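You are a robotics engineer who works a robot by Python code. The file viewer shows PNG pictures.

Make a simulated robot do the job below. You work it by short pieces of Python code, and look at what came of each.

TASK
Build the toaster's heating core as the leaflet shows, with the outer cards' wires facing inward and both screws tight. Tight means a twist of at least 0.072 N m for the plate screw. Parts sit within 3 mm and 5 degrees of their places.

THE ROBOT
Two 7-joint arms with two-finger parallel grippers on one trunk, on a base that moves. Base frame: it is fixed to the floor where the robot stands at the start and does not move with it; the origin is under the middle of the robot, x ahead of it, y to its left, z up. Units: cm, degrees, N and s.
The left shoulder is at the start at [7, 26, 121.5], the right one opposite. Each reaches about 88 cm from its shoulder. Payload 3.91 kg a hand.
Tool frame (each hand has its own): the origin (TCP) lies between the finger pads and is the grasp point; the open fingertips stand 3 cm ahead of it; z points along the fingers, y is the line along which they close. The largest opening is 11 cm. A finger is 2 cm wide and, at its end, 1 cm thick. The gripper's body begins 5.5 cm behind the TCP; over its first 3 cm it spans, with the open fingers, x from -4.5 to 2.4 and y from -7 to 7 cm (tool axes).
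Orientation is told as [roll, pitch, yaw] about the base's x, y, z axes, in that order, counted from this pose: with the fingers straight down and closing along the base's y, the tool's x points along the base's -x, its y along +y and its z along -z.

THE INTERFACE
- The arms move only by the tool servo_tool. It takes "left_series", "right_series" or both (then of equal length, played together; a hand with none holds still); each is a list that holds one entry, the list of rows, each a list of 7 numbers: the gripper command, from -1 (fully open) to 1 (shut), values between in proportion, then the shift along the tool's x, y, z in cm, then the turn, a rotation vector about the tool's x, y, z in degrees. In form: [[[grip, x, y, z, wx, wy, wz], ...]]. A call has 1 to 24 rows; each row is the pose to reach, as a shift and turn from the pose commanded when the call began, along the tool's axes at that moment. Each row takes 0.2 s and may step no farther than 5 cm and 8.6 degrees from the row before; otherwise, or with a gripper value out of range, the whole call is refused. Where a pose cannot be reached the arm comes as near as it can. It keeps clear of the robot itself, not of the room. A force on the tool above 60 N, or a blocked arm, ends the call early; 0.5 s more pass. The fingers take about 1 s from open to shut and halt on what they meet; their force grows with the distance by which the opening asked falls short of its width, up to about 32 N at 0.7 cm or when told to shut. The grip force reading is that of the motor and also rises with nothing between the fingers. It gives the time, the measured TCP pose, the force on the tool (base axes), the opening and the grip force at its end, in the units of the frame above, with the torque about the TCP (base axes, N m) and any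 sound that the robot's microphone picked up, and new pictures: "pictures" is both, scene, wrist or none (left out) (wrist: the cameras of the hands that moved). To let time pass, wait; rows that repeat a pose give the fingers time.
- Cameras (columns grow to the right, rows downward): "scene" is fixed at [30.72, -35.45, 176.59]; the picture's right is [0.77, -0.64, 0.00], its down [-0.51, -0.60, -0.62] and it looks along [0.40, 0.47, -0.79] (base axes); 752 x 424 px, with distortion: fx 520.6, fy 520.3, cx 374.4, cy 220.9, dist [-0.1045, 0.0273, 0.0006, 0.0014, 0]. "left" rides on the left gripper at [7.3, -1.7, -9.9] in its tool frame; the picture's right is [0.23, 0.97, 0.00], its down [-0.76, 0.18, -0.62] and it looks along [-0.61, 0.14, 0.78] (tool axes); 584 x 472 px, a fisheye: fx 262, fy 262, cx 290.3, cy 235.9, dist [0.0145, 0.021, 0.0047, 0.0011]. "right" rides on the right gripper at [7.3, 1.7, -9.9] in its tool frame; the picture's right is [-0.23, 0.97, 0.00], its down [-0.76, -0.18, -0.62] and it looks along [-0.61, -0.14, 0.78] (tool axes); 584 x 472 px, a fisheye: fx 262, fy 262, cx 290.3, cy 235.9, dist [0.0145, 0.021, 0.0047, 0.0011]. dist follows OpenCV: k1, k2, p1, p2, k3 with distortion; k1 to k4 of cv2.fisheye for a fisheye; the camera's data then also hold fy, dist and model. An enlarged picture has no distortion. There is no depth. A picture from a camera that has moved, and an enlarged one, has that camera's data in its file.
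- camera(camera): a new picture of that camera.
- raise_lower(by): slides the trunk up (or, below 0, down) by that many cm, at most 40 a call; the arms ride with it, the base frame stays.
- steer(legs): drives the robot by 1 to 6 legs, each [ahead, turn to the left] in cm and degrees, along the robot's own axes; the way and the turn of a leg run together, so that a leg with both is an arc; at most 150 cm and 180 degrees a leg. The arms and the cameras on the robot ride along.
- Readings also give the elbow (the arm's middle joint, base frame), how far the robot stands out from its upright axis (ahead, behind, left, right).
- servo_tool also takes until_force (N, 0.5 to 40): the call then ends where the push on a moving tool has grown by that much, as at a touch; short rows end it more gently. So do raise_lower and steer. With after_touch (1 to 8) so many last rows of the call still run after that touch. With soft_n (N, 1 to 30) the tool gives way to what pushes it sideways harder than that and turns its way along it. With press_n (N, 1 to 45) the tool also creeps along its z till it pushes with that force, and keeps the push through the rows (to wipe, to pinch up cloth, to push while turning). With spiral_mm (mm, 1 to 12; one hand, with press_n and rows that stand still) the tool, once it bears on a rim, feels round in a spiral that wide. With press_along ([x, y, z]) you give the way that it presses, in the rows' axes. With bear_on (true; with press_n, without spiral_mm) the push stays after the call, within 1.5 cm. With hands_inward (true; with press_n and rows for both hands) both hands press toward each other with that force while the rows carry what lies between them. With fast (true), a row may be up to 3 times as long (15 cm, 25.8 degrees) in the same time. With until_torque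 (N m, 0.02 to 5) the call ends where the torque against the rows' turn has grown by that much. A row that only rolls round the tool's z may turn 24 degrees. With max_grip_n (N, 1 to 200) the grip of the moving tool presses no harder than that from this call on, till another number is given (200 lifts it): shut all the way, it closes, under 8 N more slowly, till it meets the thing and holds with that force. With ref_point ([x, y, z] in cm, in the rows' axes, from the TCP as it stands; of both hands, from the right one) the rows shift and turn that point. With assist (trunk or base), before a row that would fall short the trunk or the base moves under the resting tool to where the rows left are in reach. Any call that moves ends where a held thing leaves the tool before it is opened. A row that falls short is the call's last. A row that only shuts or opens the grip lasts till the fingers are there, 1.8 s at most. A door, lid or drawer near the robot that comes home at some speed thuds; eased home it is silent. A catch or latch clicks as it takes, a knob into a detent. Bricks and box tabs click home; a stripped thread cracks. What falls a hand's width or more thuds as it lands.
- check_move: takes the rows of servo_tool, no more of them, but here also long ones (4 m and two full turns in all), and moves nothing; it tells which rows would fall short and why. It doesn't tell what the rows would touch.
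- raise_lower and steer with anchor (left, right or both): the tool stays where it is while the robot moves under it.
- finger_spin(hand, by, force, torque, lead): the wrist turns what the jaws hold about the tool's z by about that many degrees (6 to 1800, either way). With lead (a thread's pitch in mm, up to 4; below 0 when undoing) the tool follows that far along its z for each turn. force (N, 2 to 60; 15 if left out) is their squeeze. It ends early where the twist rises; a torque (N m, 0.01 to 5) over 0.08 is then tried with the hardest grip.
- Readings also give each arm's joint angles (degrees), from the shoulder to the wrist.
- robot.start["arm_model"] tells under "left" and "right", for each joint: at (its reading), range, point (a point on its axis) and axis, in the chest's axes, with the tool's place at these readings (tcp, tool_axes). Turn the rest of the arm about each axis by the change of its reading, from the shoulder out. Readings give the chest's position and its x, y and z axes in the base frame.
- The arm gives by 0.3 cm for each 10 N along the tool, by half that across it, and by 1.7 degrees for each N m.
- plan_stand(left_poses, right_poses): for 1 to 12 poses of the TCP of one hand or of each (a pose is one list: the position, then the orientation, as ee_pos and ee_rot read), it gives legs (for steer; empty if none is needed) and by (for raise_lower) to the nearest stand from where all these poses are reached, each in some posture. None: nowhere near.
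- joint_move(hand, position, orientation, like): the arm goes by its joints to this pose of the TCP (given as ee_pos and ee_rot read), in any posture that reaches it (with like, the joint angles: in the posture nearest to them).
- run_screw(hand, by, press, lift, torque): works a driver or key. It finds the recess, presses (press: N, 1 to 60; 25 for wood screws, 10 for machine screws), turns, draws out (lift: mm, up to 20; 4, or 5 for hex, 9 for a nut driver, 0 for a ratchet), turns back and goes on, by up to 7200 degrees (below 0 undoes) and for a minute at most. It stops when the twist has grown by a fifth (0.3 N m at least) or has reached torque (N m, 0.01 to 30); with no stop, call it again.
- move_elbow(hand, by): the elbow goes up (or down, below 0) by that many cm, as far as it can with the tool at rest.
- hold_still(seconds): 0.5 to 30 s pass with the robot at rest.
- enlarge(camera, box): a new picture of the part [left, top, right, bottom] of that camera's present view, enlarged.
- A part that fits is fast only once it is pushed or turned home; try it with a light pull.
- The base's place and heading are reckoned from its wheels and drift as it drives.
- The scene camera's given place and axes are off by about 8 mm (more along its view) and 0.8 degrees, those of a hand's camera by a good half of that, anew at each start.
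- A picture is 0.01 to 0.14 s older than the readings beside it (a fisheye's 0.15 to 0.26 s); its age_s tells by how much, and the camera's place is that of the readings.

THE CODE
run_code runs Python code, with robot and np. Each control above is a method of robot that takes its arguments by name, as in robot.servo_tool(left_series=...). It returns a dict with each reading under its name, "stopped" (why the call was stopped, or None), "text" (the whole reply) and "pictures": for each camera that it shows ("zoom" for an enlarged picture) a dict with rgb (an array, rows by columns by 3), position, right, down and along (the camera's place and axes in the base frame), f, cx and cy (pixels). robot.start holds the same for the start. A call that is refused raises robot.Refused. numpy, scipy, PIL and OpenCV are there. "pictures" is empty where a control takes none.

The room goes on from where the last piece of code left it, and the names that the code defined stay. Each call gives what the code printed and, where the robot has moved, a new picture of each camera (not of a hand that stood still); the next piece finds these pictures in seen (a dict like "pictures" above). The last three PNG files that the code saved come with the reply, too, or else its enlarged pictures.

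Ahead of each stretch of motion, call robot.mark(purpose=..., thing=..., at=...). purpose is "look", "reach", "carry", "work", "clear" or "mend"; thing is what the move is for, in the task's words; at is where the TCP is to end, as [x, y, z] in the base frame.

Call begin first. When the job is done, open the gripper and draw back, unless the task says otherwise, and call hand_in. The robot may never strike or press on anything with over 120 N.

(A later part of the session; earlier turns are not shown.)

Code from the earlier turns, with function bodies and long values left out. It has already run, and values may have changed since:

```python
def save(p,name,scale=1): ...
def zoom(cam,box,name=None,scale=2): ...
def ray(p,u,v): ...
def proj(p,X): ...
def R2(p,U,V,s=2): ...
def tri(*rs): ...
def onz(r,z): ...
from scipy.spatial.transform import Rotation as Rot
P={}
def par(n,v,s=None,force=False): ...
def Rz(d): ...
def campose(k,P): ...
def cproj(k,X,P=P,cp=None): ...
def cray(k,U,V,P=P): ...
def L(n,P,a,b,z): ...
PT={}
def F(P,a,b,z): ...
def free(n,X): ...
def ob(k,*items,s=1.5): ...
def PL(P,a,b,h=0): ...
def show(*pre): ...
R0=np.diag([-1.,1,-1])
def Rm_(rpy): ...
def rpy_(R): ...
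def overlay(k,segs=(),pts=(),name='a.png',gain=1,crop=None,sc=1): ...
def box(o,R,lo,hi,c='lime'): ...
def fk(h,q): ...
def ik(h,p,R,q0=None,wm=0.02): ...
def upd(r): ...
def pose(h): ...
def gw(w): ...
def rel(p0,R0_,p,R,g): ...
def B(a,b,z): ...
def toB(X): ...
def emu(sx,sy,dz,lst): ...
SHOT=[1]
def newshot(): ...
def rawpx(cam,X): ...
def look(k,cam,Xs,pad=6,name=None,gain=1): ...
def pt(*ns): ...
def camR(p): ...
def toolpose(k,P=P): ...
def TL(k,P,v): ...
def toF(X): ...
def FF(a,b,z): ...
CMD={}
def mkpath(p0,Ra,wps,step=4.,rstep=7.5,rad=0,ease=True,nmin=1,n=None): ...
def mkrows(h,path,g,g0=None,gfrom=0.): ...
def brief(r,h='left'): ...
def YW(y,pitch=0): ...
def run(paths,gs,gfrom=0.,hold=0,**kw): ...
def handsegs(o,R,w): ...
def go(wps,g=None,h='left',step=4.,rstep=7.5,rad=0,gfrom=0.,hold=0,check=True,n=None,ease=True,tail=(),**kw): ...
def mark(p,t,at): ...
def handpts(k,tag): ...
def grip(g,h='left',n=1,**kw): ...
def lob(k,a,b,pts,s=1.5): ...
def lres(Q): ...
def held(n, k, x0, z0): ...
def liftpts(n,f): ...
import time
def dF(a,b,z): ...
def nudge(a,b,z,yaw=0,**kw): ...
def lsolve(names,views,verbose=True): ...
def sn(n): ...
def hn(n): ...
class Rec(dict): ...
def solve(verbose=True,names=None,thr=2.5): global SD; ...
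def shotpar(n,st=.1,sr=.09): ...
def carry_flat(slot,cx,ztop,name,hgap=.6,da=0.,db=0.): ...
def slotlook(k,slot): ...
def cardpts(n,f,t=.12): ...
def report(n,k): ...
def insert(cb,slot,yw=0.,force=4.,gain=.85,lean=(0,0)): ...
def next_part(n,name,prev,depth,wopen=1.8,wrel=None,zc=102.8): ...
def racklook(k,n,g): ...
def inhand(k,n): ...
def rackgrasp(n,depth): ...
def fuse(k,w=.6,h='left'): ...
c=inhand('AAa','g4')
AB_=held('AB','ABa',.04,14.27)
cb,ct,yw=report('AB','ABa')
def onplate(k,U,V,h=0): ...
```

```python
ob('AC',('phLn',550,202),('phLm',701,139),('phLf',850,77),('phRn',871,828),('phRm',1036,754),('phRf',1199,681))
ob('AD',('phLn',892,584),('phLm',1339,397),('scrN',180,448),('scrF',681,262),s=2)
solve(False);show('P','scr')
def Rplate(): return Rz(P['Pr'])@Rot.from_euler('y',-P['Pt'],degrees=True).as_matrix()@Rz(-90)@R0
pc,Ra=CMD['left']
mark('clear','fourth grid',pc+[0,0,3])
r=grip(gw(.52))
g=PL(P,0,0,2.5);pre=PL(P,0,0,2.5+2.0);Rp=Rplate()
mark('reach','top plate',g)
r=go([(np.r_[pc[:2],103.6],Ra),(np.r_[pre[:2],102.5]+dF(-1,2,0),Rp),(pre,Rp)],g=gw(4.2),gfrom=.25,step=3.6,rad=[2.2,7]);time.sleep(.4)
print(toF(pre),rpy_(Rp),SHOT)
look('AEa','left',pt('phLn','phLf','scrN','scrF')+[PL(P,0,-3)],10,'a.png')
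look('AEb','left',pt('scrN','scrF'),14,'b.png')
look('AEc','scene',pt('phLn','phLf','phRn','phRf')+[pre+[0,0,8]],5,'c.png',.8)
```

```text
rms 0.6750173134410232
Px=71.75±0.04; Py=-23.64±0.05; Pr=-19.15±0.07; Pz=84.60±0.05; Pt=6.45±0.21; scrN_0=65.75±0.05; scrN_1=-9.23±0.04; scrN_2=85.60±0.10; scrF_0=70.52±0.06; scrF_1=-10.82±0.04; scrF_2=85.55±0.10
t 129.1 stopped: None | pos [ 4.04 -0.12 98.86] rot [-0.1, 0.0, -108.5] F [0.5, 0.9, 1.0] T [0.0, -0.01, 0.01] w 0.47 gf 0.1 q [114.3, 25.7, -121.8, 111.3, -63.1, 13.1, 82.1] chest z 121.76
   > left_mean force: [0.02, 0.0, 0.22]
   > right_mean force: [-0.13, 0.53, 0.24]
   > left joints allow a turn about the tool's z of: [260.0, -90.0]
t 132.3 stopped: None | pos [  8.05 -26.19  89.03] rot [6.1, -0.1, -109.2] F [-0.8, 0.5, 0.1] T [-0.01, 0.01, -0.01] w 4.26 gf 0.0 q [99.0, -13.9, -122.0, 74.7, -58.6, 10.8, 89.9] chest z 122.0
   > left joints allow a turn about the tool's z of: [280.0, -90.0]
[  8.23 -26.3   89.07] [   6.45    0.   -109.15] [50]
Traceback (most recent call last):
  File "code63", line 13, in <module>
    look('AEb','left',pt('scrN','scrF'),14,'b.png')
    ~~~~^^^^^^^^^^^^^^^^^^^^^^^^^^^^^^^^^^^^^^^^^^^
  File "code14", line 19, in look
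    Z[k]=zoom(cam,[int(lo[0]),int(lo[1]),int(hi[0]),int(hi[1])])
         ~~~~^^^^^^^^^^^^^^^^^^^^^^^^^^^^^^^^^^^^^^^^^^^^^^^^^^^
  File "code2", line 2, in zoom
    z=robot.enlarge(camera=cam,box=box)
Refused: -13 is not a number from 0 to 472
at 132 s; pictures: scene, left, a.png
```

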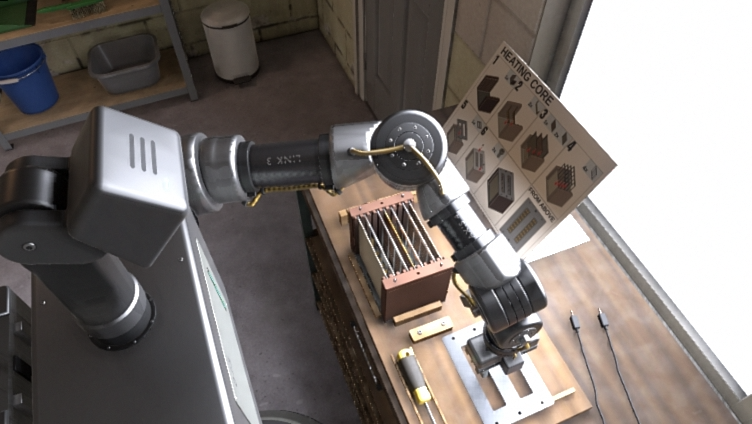

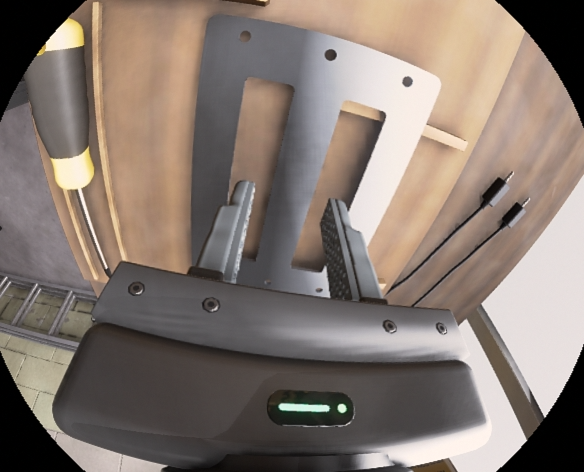

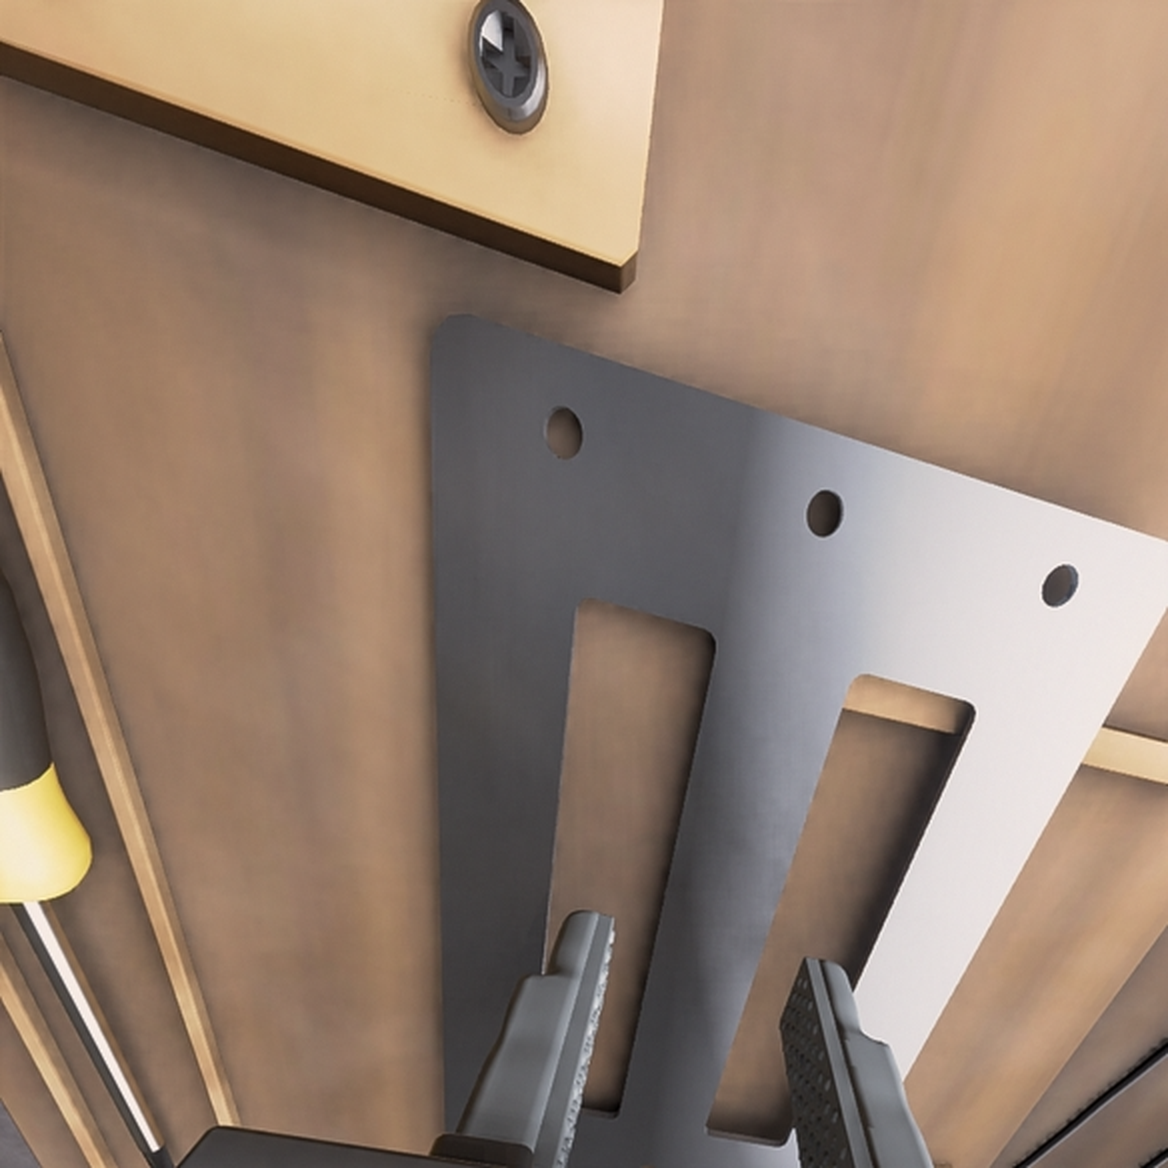

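```python
look('AEb','left',pt('phLn','phLf'),16,'a.png',1.2)
look('AEc','left',pt('phRm','phRf')+[PL(P,0,-3)],14,'b.png',1.2)
look('AEd','scene',pt('coRn','coRf','coLn','coLf'),2,'c.png')
```

```text
at 132 s; pictures: a.png, b.png, c.png
```

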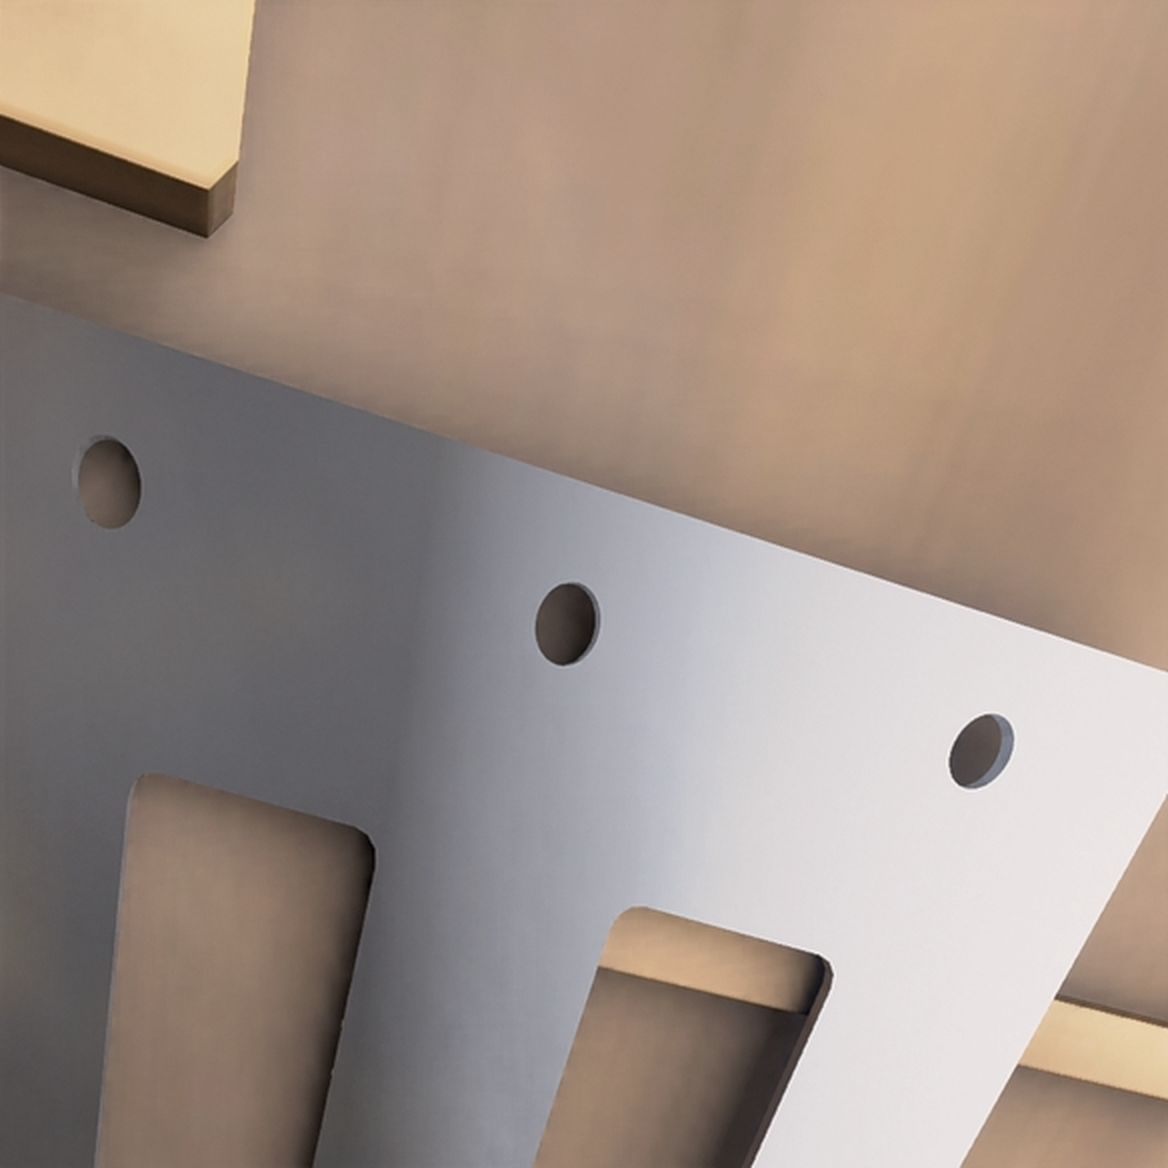

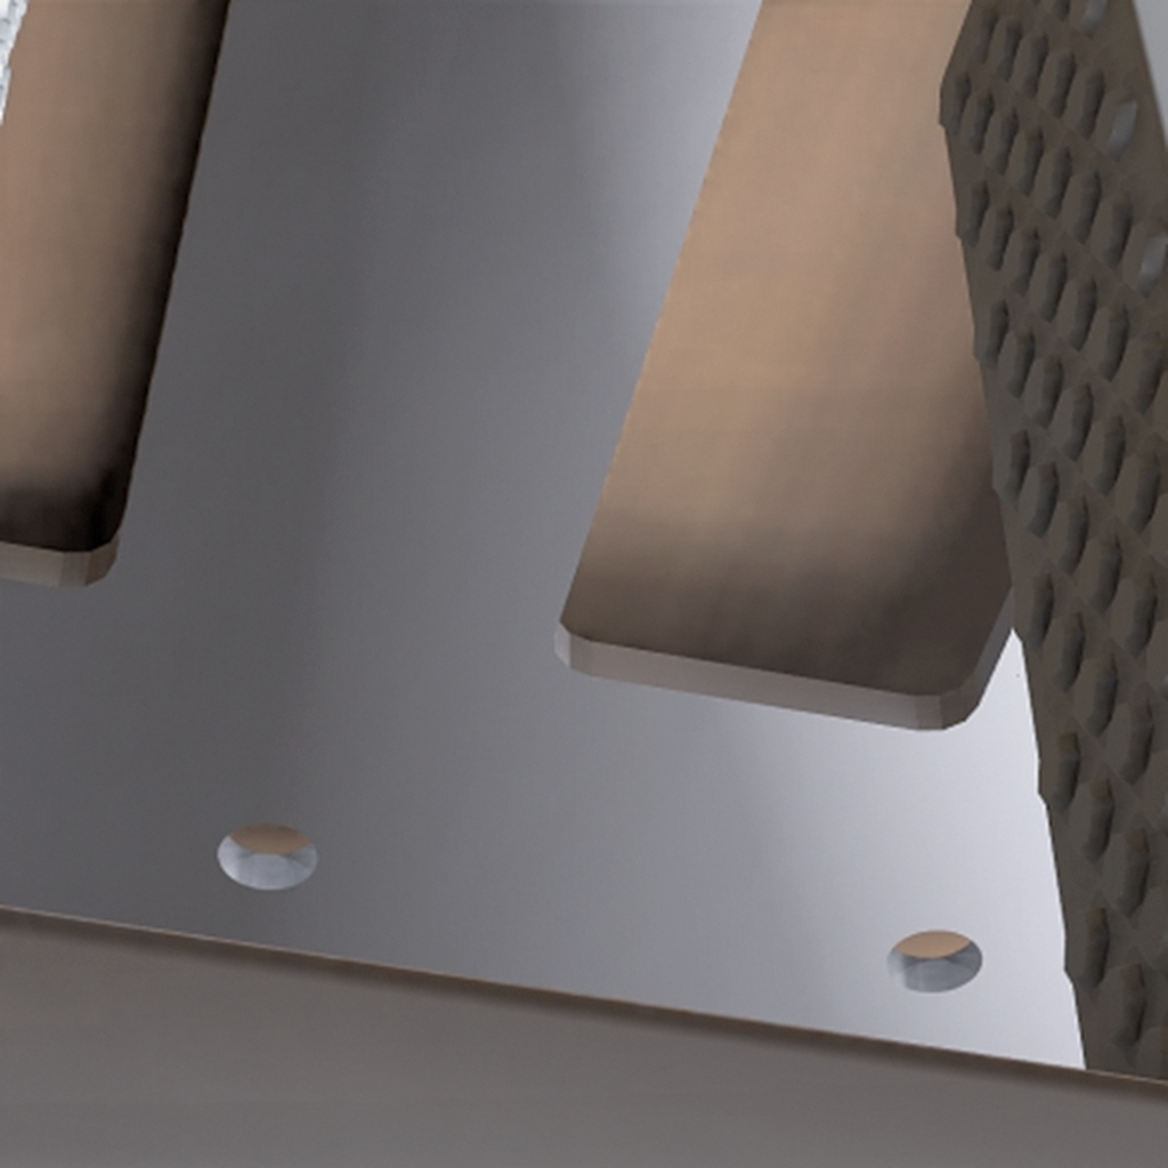

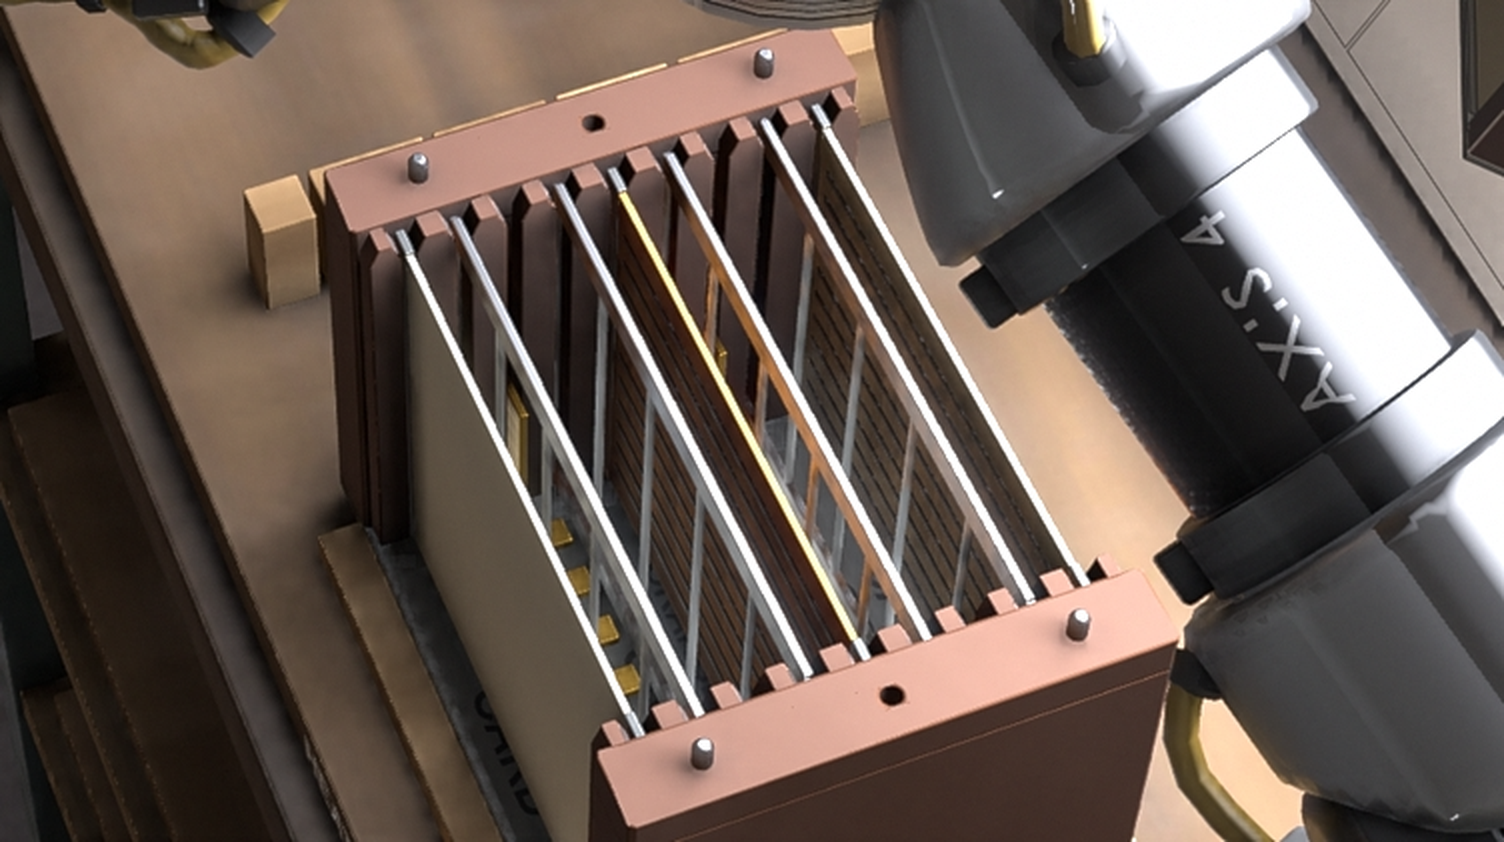

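```python
shotpar(50)
ob('AEb',('phLn',107,481),('phLm',568,623),('phLf',981,751),s=2)
ob('AEc',('phRm',268,856),('phRf',935,961),s=2.5)
ob('AEa',('scrF',505,55),s=3)
solve();show('P','scr','left')
o,R=toolpose('AEb');print(toF(o),rpy_(R),'cmd',toF(CMD['left'][0]),rpy_(Rplate()))
print('plate centre in tool',R.T@(PL(P,0,0)-o))
print('thickness',[onplate('AEc',750,h) for h in(665,700)])
for h in(-.2,-.25,-.3): print(h,onplate('AEc',750,665,h))
fuse('AEb',.9)
g=PL(P,0,0,2.5);Rp=Rplate()
r=go([(g,Rp)],step=.8,until_force=4);time.sleep(.3)
look('AFb','left',pt('phLn','phLf'),16,'a.png',1.2)
look('AFc','left',pt('phRm','phRf')+[PL(P,0,1.5),PL(P,-3,0)],14,'b.png',1.2);print(SHOT)
```

```text
rms 0.6713329714005872
  big ('wr', 'coRn', 167, 736, 2) [ 2.1  -4.55]
  big ('H1v', 'holeL', 852, 570, 2) [ 7.72 -0.65]
  big ('H1v', 'pinLn', 282, 356, 2) [-4.94 -5.18]
  big ('H2v', 'H2tiR', 700, 169, 2) [-4.46 -5.44]
  big ('I2', 'H2etoR', 718, 282, 2) [4.98 3.81]
  big ('Ma', 'g2L', 922, 506, 3) [10.99  2.64]
left_t0=0.09±0.01; left_r0=0.14±0.03; left_t1=-0.30±0.02; left_r1=-0.03±0.04; left_t2=-0.69±0.04; left_r2=0.02±0.04; Px=71.76±0.04; Py=-23.61±0.05; Pr=-19.13±0.07; Pz=84.61±0.05; Pt=6.42±0.18; scrN_0=65.76±0.05; scrN_1=-9.22±0.04; scrN_2=85.62±0.10; scrF_0=70.54±0.04; scrF_1=-10.80±0.04; scrF_2=85.54±0.07
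[  8.05 -26.22  89.03] [   6.24   -0.14 -109.2 ] cmd [  8.23 -26.31  89.07] [   6.42    0.   -109.13]
plate centre in tool [-0.05  0.2   4.46]
thickness [array([ 2.58, -6.3 ]), array([ 2.66, -6.6 ])]
-0.2 [ 2.64 -6.5 ]
-0.25 [ 2.66 -6.55]
-0.3 [ 2.67 -6.6 ]
t 133.7 stopped: None | pos [  8.41 -26.25  87.15] rot [6.2, -0.2, -109.1] F [0.3, -0.5, 0.8] T [-0.02, 0.01, 0.01] w 4.26 gf 0.1 q [94.8, -14.3, -121.4, 70.7, -59.8, 8.6, 86.7] chest z 122.49
   > left joints allow a turn about the tool's z of: [270.0, -100.0]
[51]
at 134 s; pictures: scene, left, a.png, b.png
```

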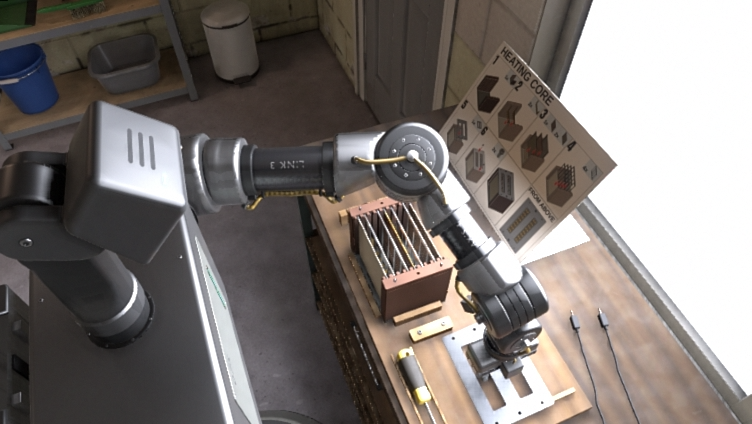

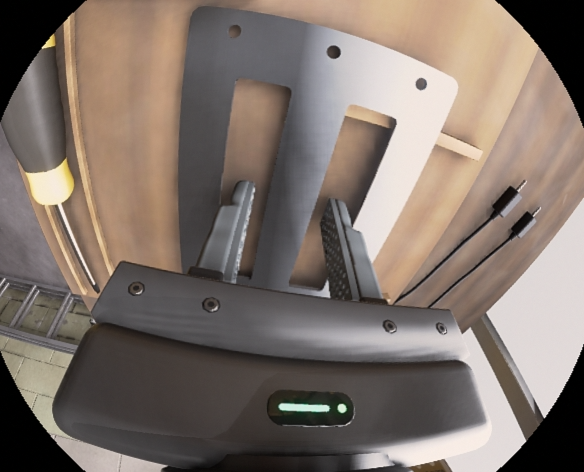

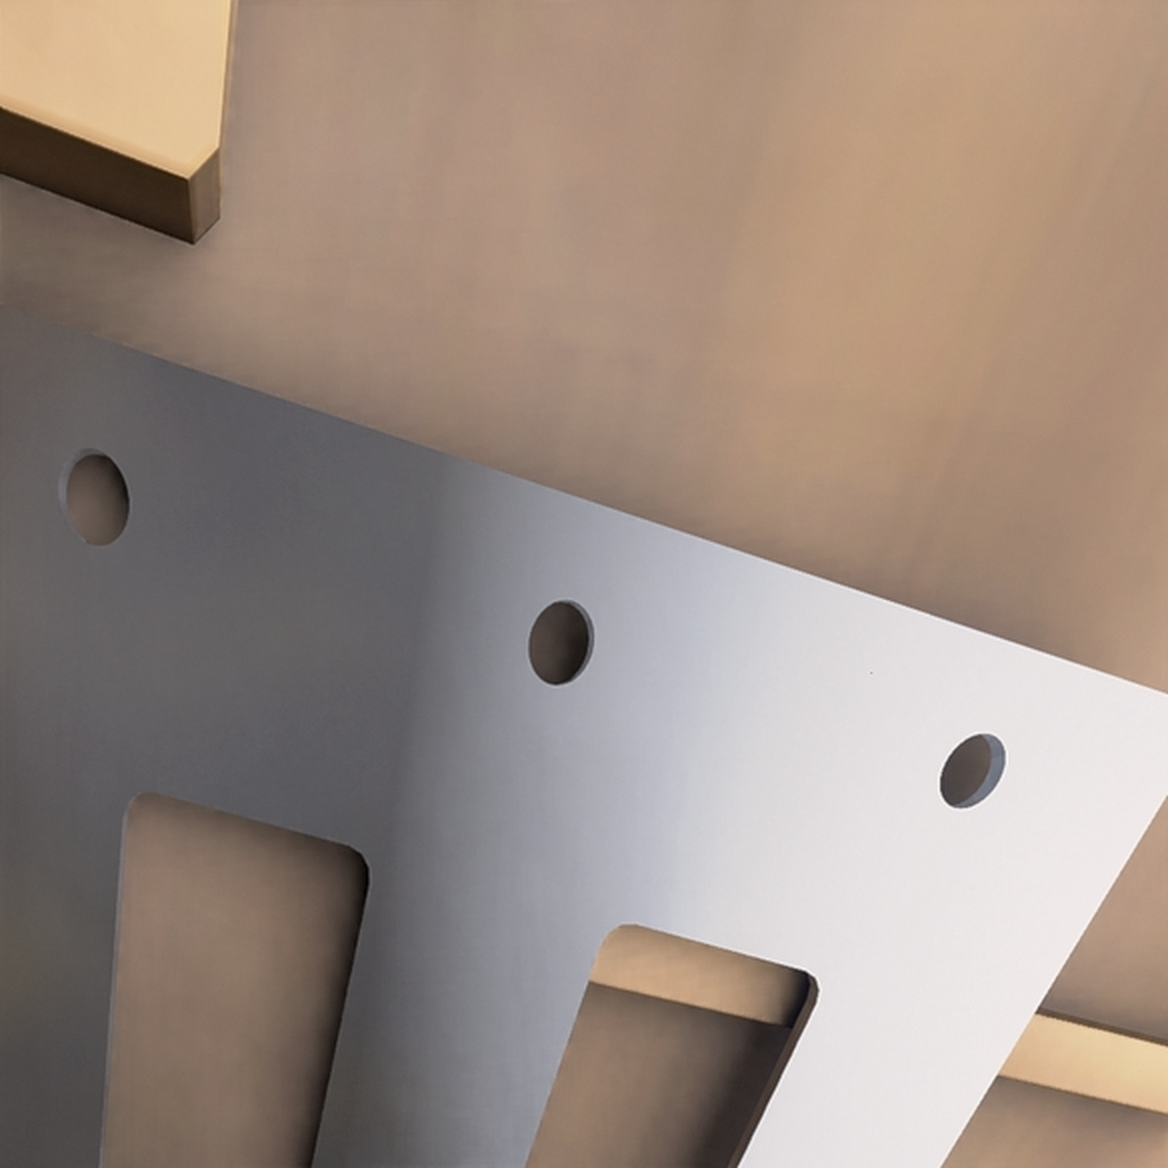

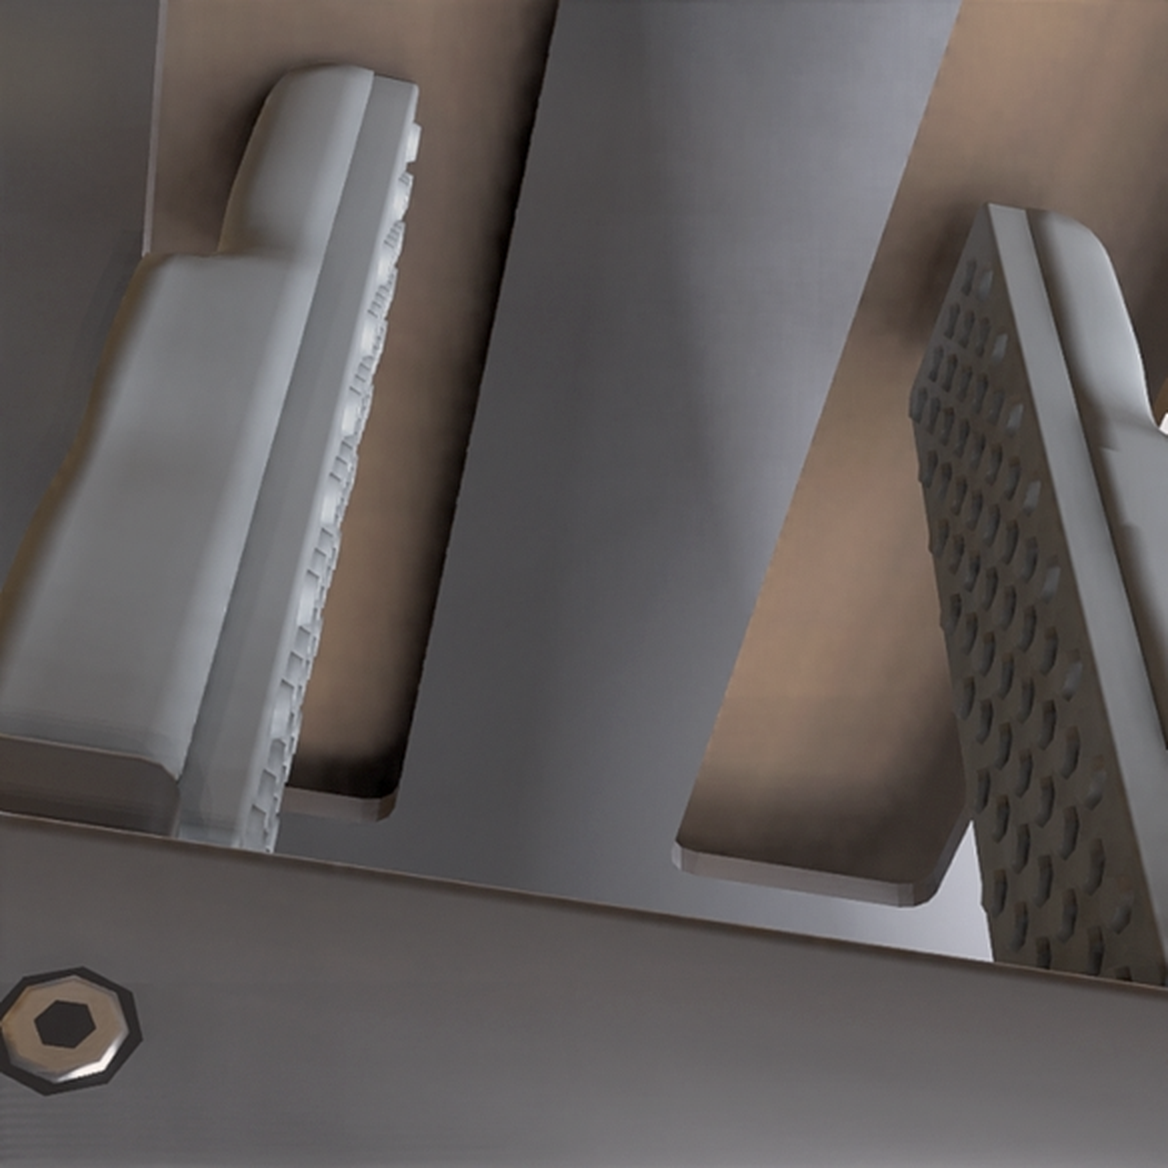

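```python
shotpar(51)
ob('AFb',('phLn',94,496),('phLm',561,642),('phLf',972,771),s=2)
lsolve(sn(51),('AFb',))
o,R=toolpose('AFb');c=R.T@(PL(P,0,0)-o);print('plate centre in tool',c,toF(o),toF(CMD['left'][0]));fuse('AFb',.6)
if c[2]<2.62:
    r=grip(1.)
    if 2.3<r['left_width']<3.0:
        p0,Ra=CMD['left'];Rf=YW(P['Fr']-90)
        zt=P['Zt']+.67+.5+.3+c[2]
        tgt=FF(0,-c[0],zt)
        mark('carry','top plate',FF(0,0,P['Zt']+.3+c[2]))
        r=go([(p0+[0,0,2],Ra)],step=1.2,ease=False,n=2)
        look('AG','left',[CMD['left'][0]+Ra@np.array(v) for v in([8.7,-4.5,2.5],[8.7,4.5,2.5])],16,'a.png',1.2)
```

```text
rms 0.16359799315225415
plate centre in tool [0.02 0.01 2.43] [  8.46 -26.3   87.03] [  8.45 -26.28  87.1 ]
t 134.2 stopped: None | pos [  8.44 -26.27  87.13] rot [6.2, -0.2, -109.1] F [-1.0, -0.5, -0.6] T [0.08, -0.02, -0.01] w 2.63 gf 32.0 q [94.8, -14.4, -121.4, 70.5, -59.8, 8.7, 86.7] chest z 122.49
   > left_mean force: [-0.11, 0.01, 0.3]
   > right_mean force: [-0.2, -0.11, -0.09]
   > left joints allow a turn about the tool's z of: [270.0, -100.0]
t 135.1 stopped: None | pos [  8.55 -26.18  89.14] rot [6.1, -0.1, -109.0] F [-0.5, -0.3, -1.9] T [0.05, 0.03, 0.0] w 2.62 gf 32.3 q [96.9, -13.6, -119.8, 72.1, -61.2, 9.6, 87.0] chest z 122.49
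   > left joints allow a turn about the tool's z of: [280.0, -100.0]
at 135 s; pictures: scene, left, a.png
```

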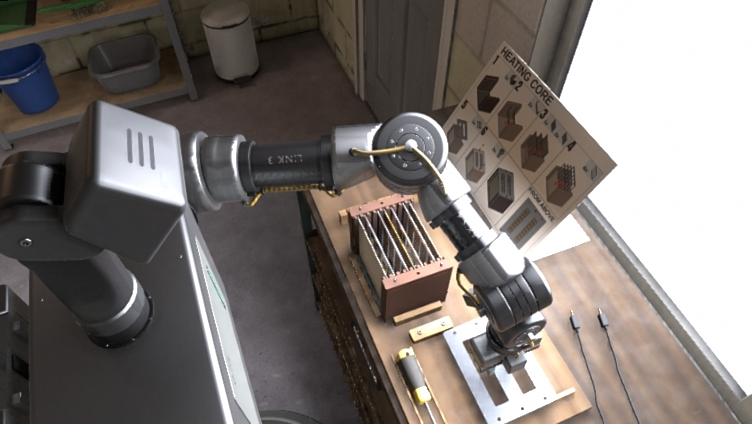

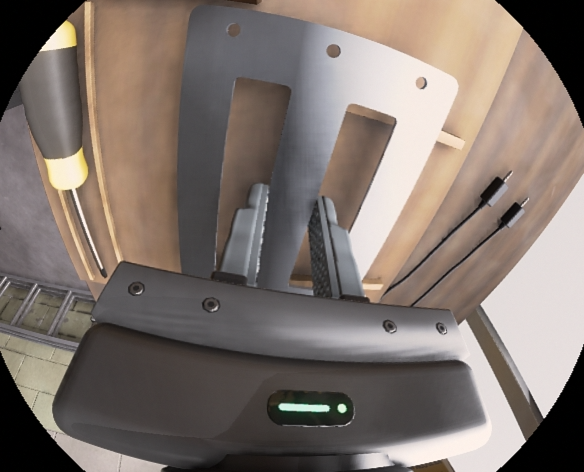

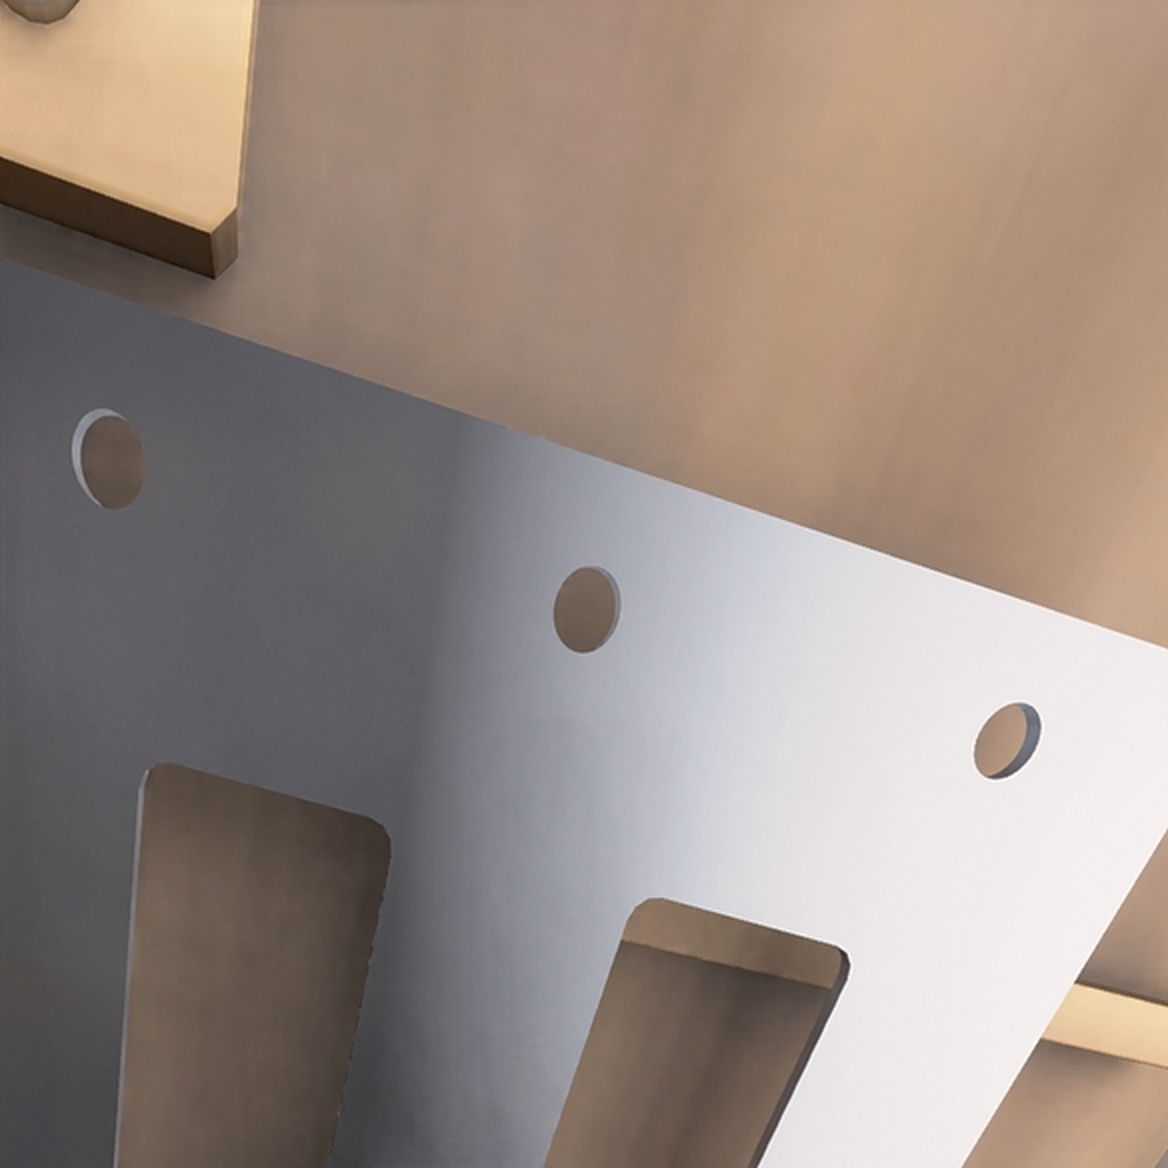

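```python
p0,Ra=CMD['left']
r=go([(np.r_[p0[:2],zt+2.2],Rf),(tgt+[0,0,1.9],Rf),(tgt,Rf)],step=2.7,rad=[4.5,1.7]);time.sleep(.4)
print(toF(tgt),SHOT)
look('AHa','left',[FF(-4.5,8.7,P['Zt']+1.4),FF(4.5,8.7,P['Zt']+1.4)],14,'a.png',1.2)
look('AHb','scene',[FF(-6.6,-9.7,P['Zt']-.5),FF(6.6,-9.7,P['Zt']-.5),FF(-6.6,-6,P['Zt']+1.5),FF(6.6,-6,P['Zt']+1.5)],2,'b.png',.8)
```

```text
t 138.9 stopped: None | pos [ -0.09   0.01 101.21] rot [-0.1, 0.1, -108.8] F [0.5, -0.5, -0.8] T [0.0, 0.02, -0.02] w 2.62 gf 32.3 q [113.2, 29.6, -113.2, 120.8, -70.3, 11.5, 88.4] chest z 122.52
   > left joints allow a turn about the tool's z of: [260.0, -80.0]
[  0.    -0.02 101.02] [54]
at 139 s; pictures: scene, left, a.png, b.png
```

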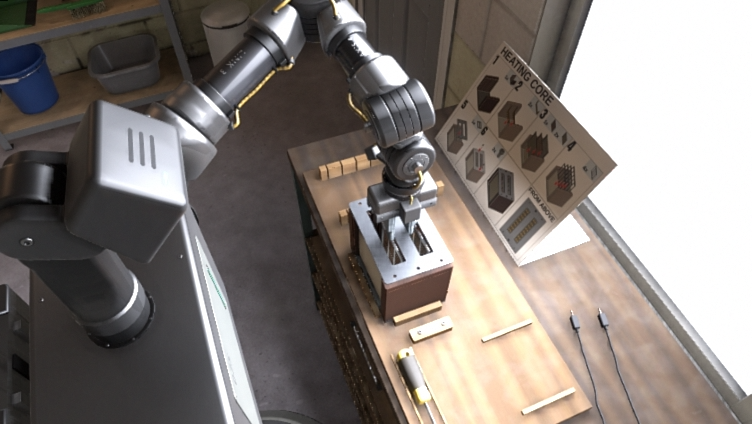

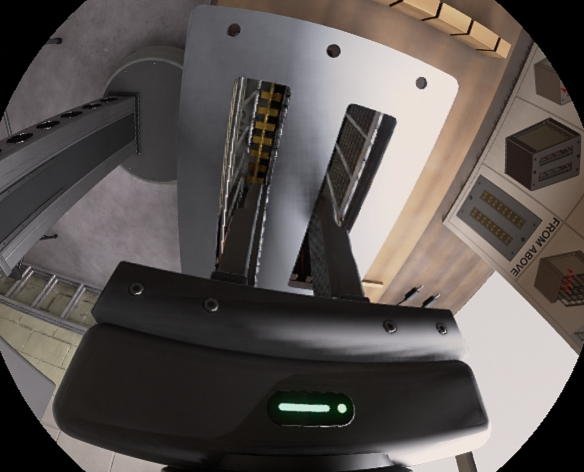

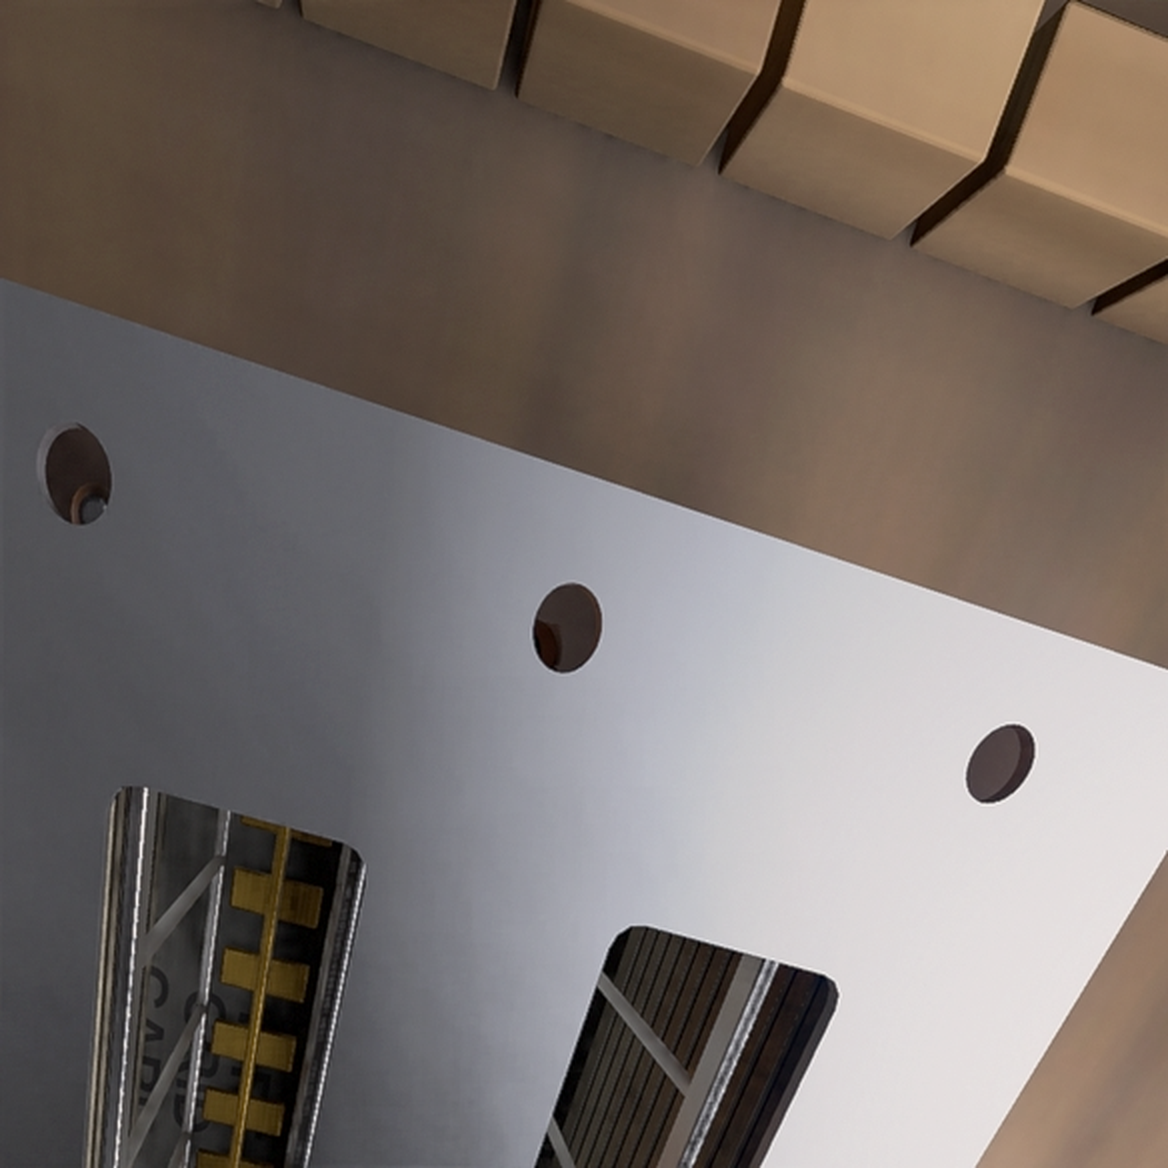

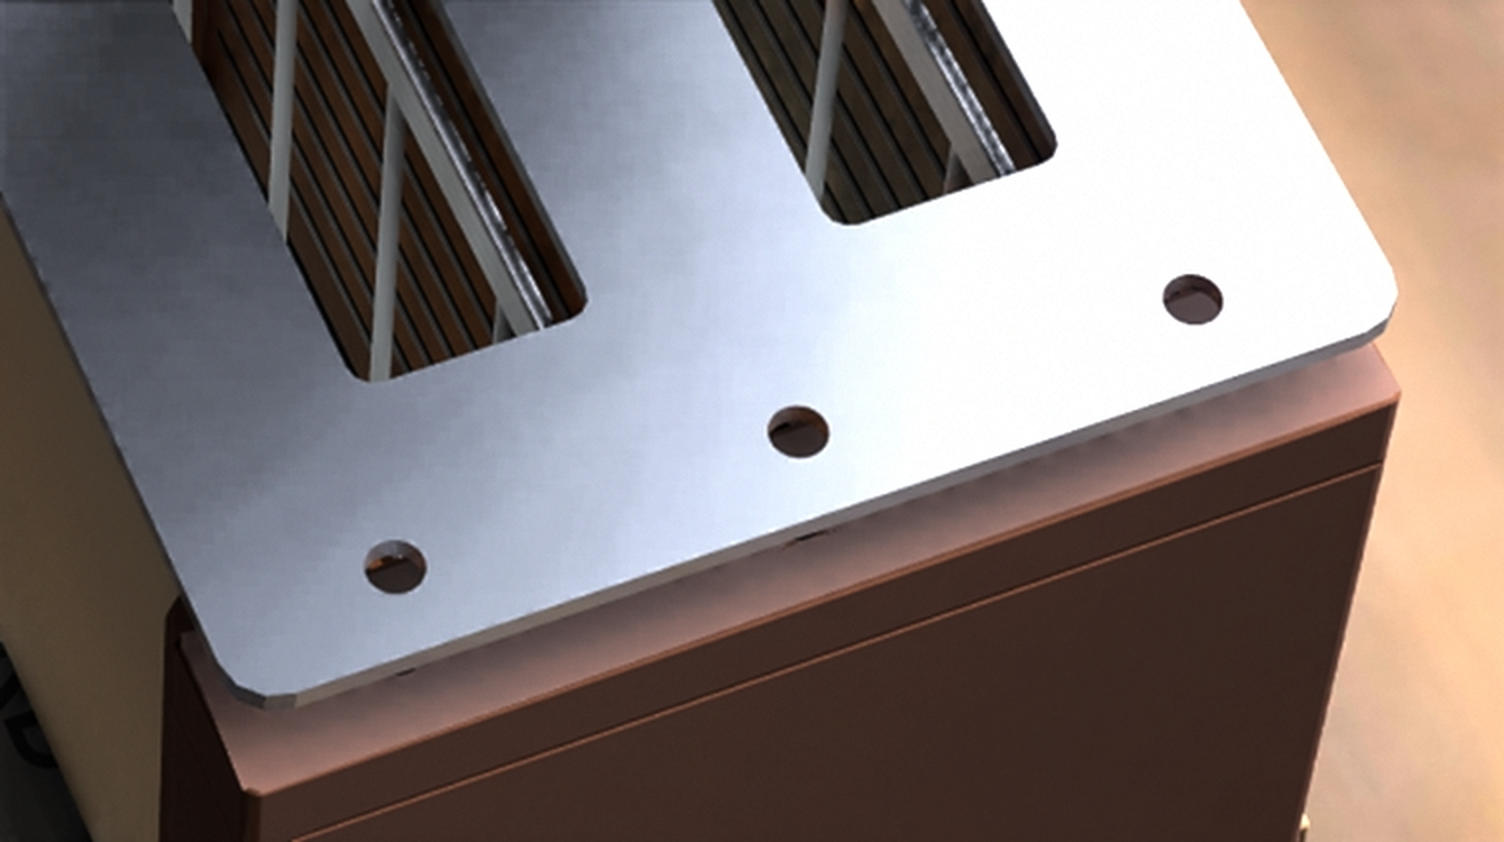

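```python
look('AHc','left',[FF(-4.5,8.7,P['Zt']+1.4),FF(0,8.7,P['Zt']+1.4)],10,'a.png',1.8)
o,R=CMD['left']
look('AHd','scene',[FF(-6.6,9.7,P['Zt']+1.5),FF(-6.6,9.7,P['Zt']-1),FF(6.6,6,P['Zt']+1.5),o+[0,0,7],FF(0,-3,P['Zt']+1.5)],3,'b.png',1)
```

```text
at 139 s; pictures: a.png, b.png
```

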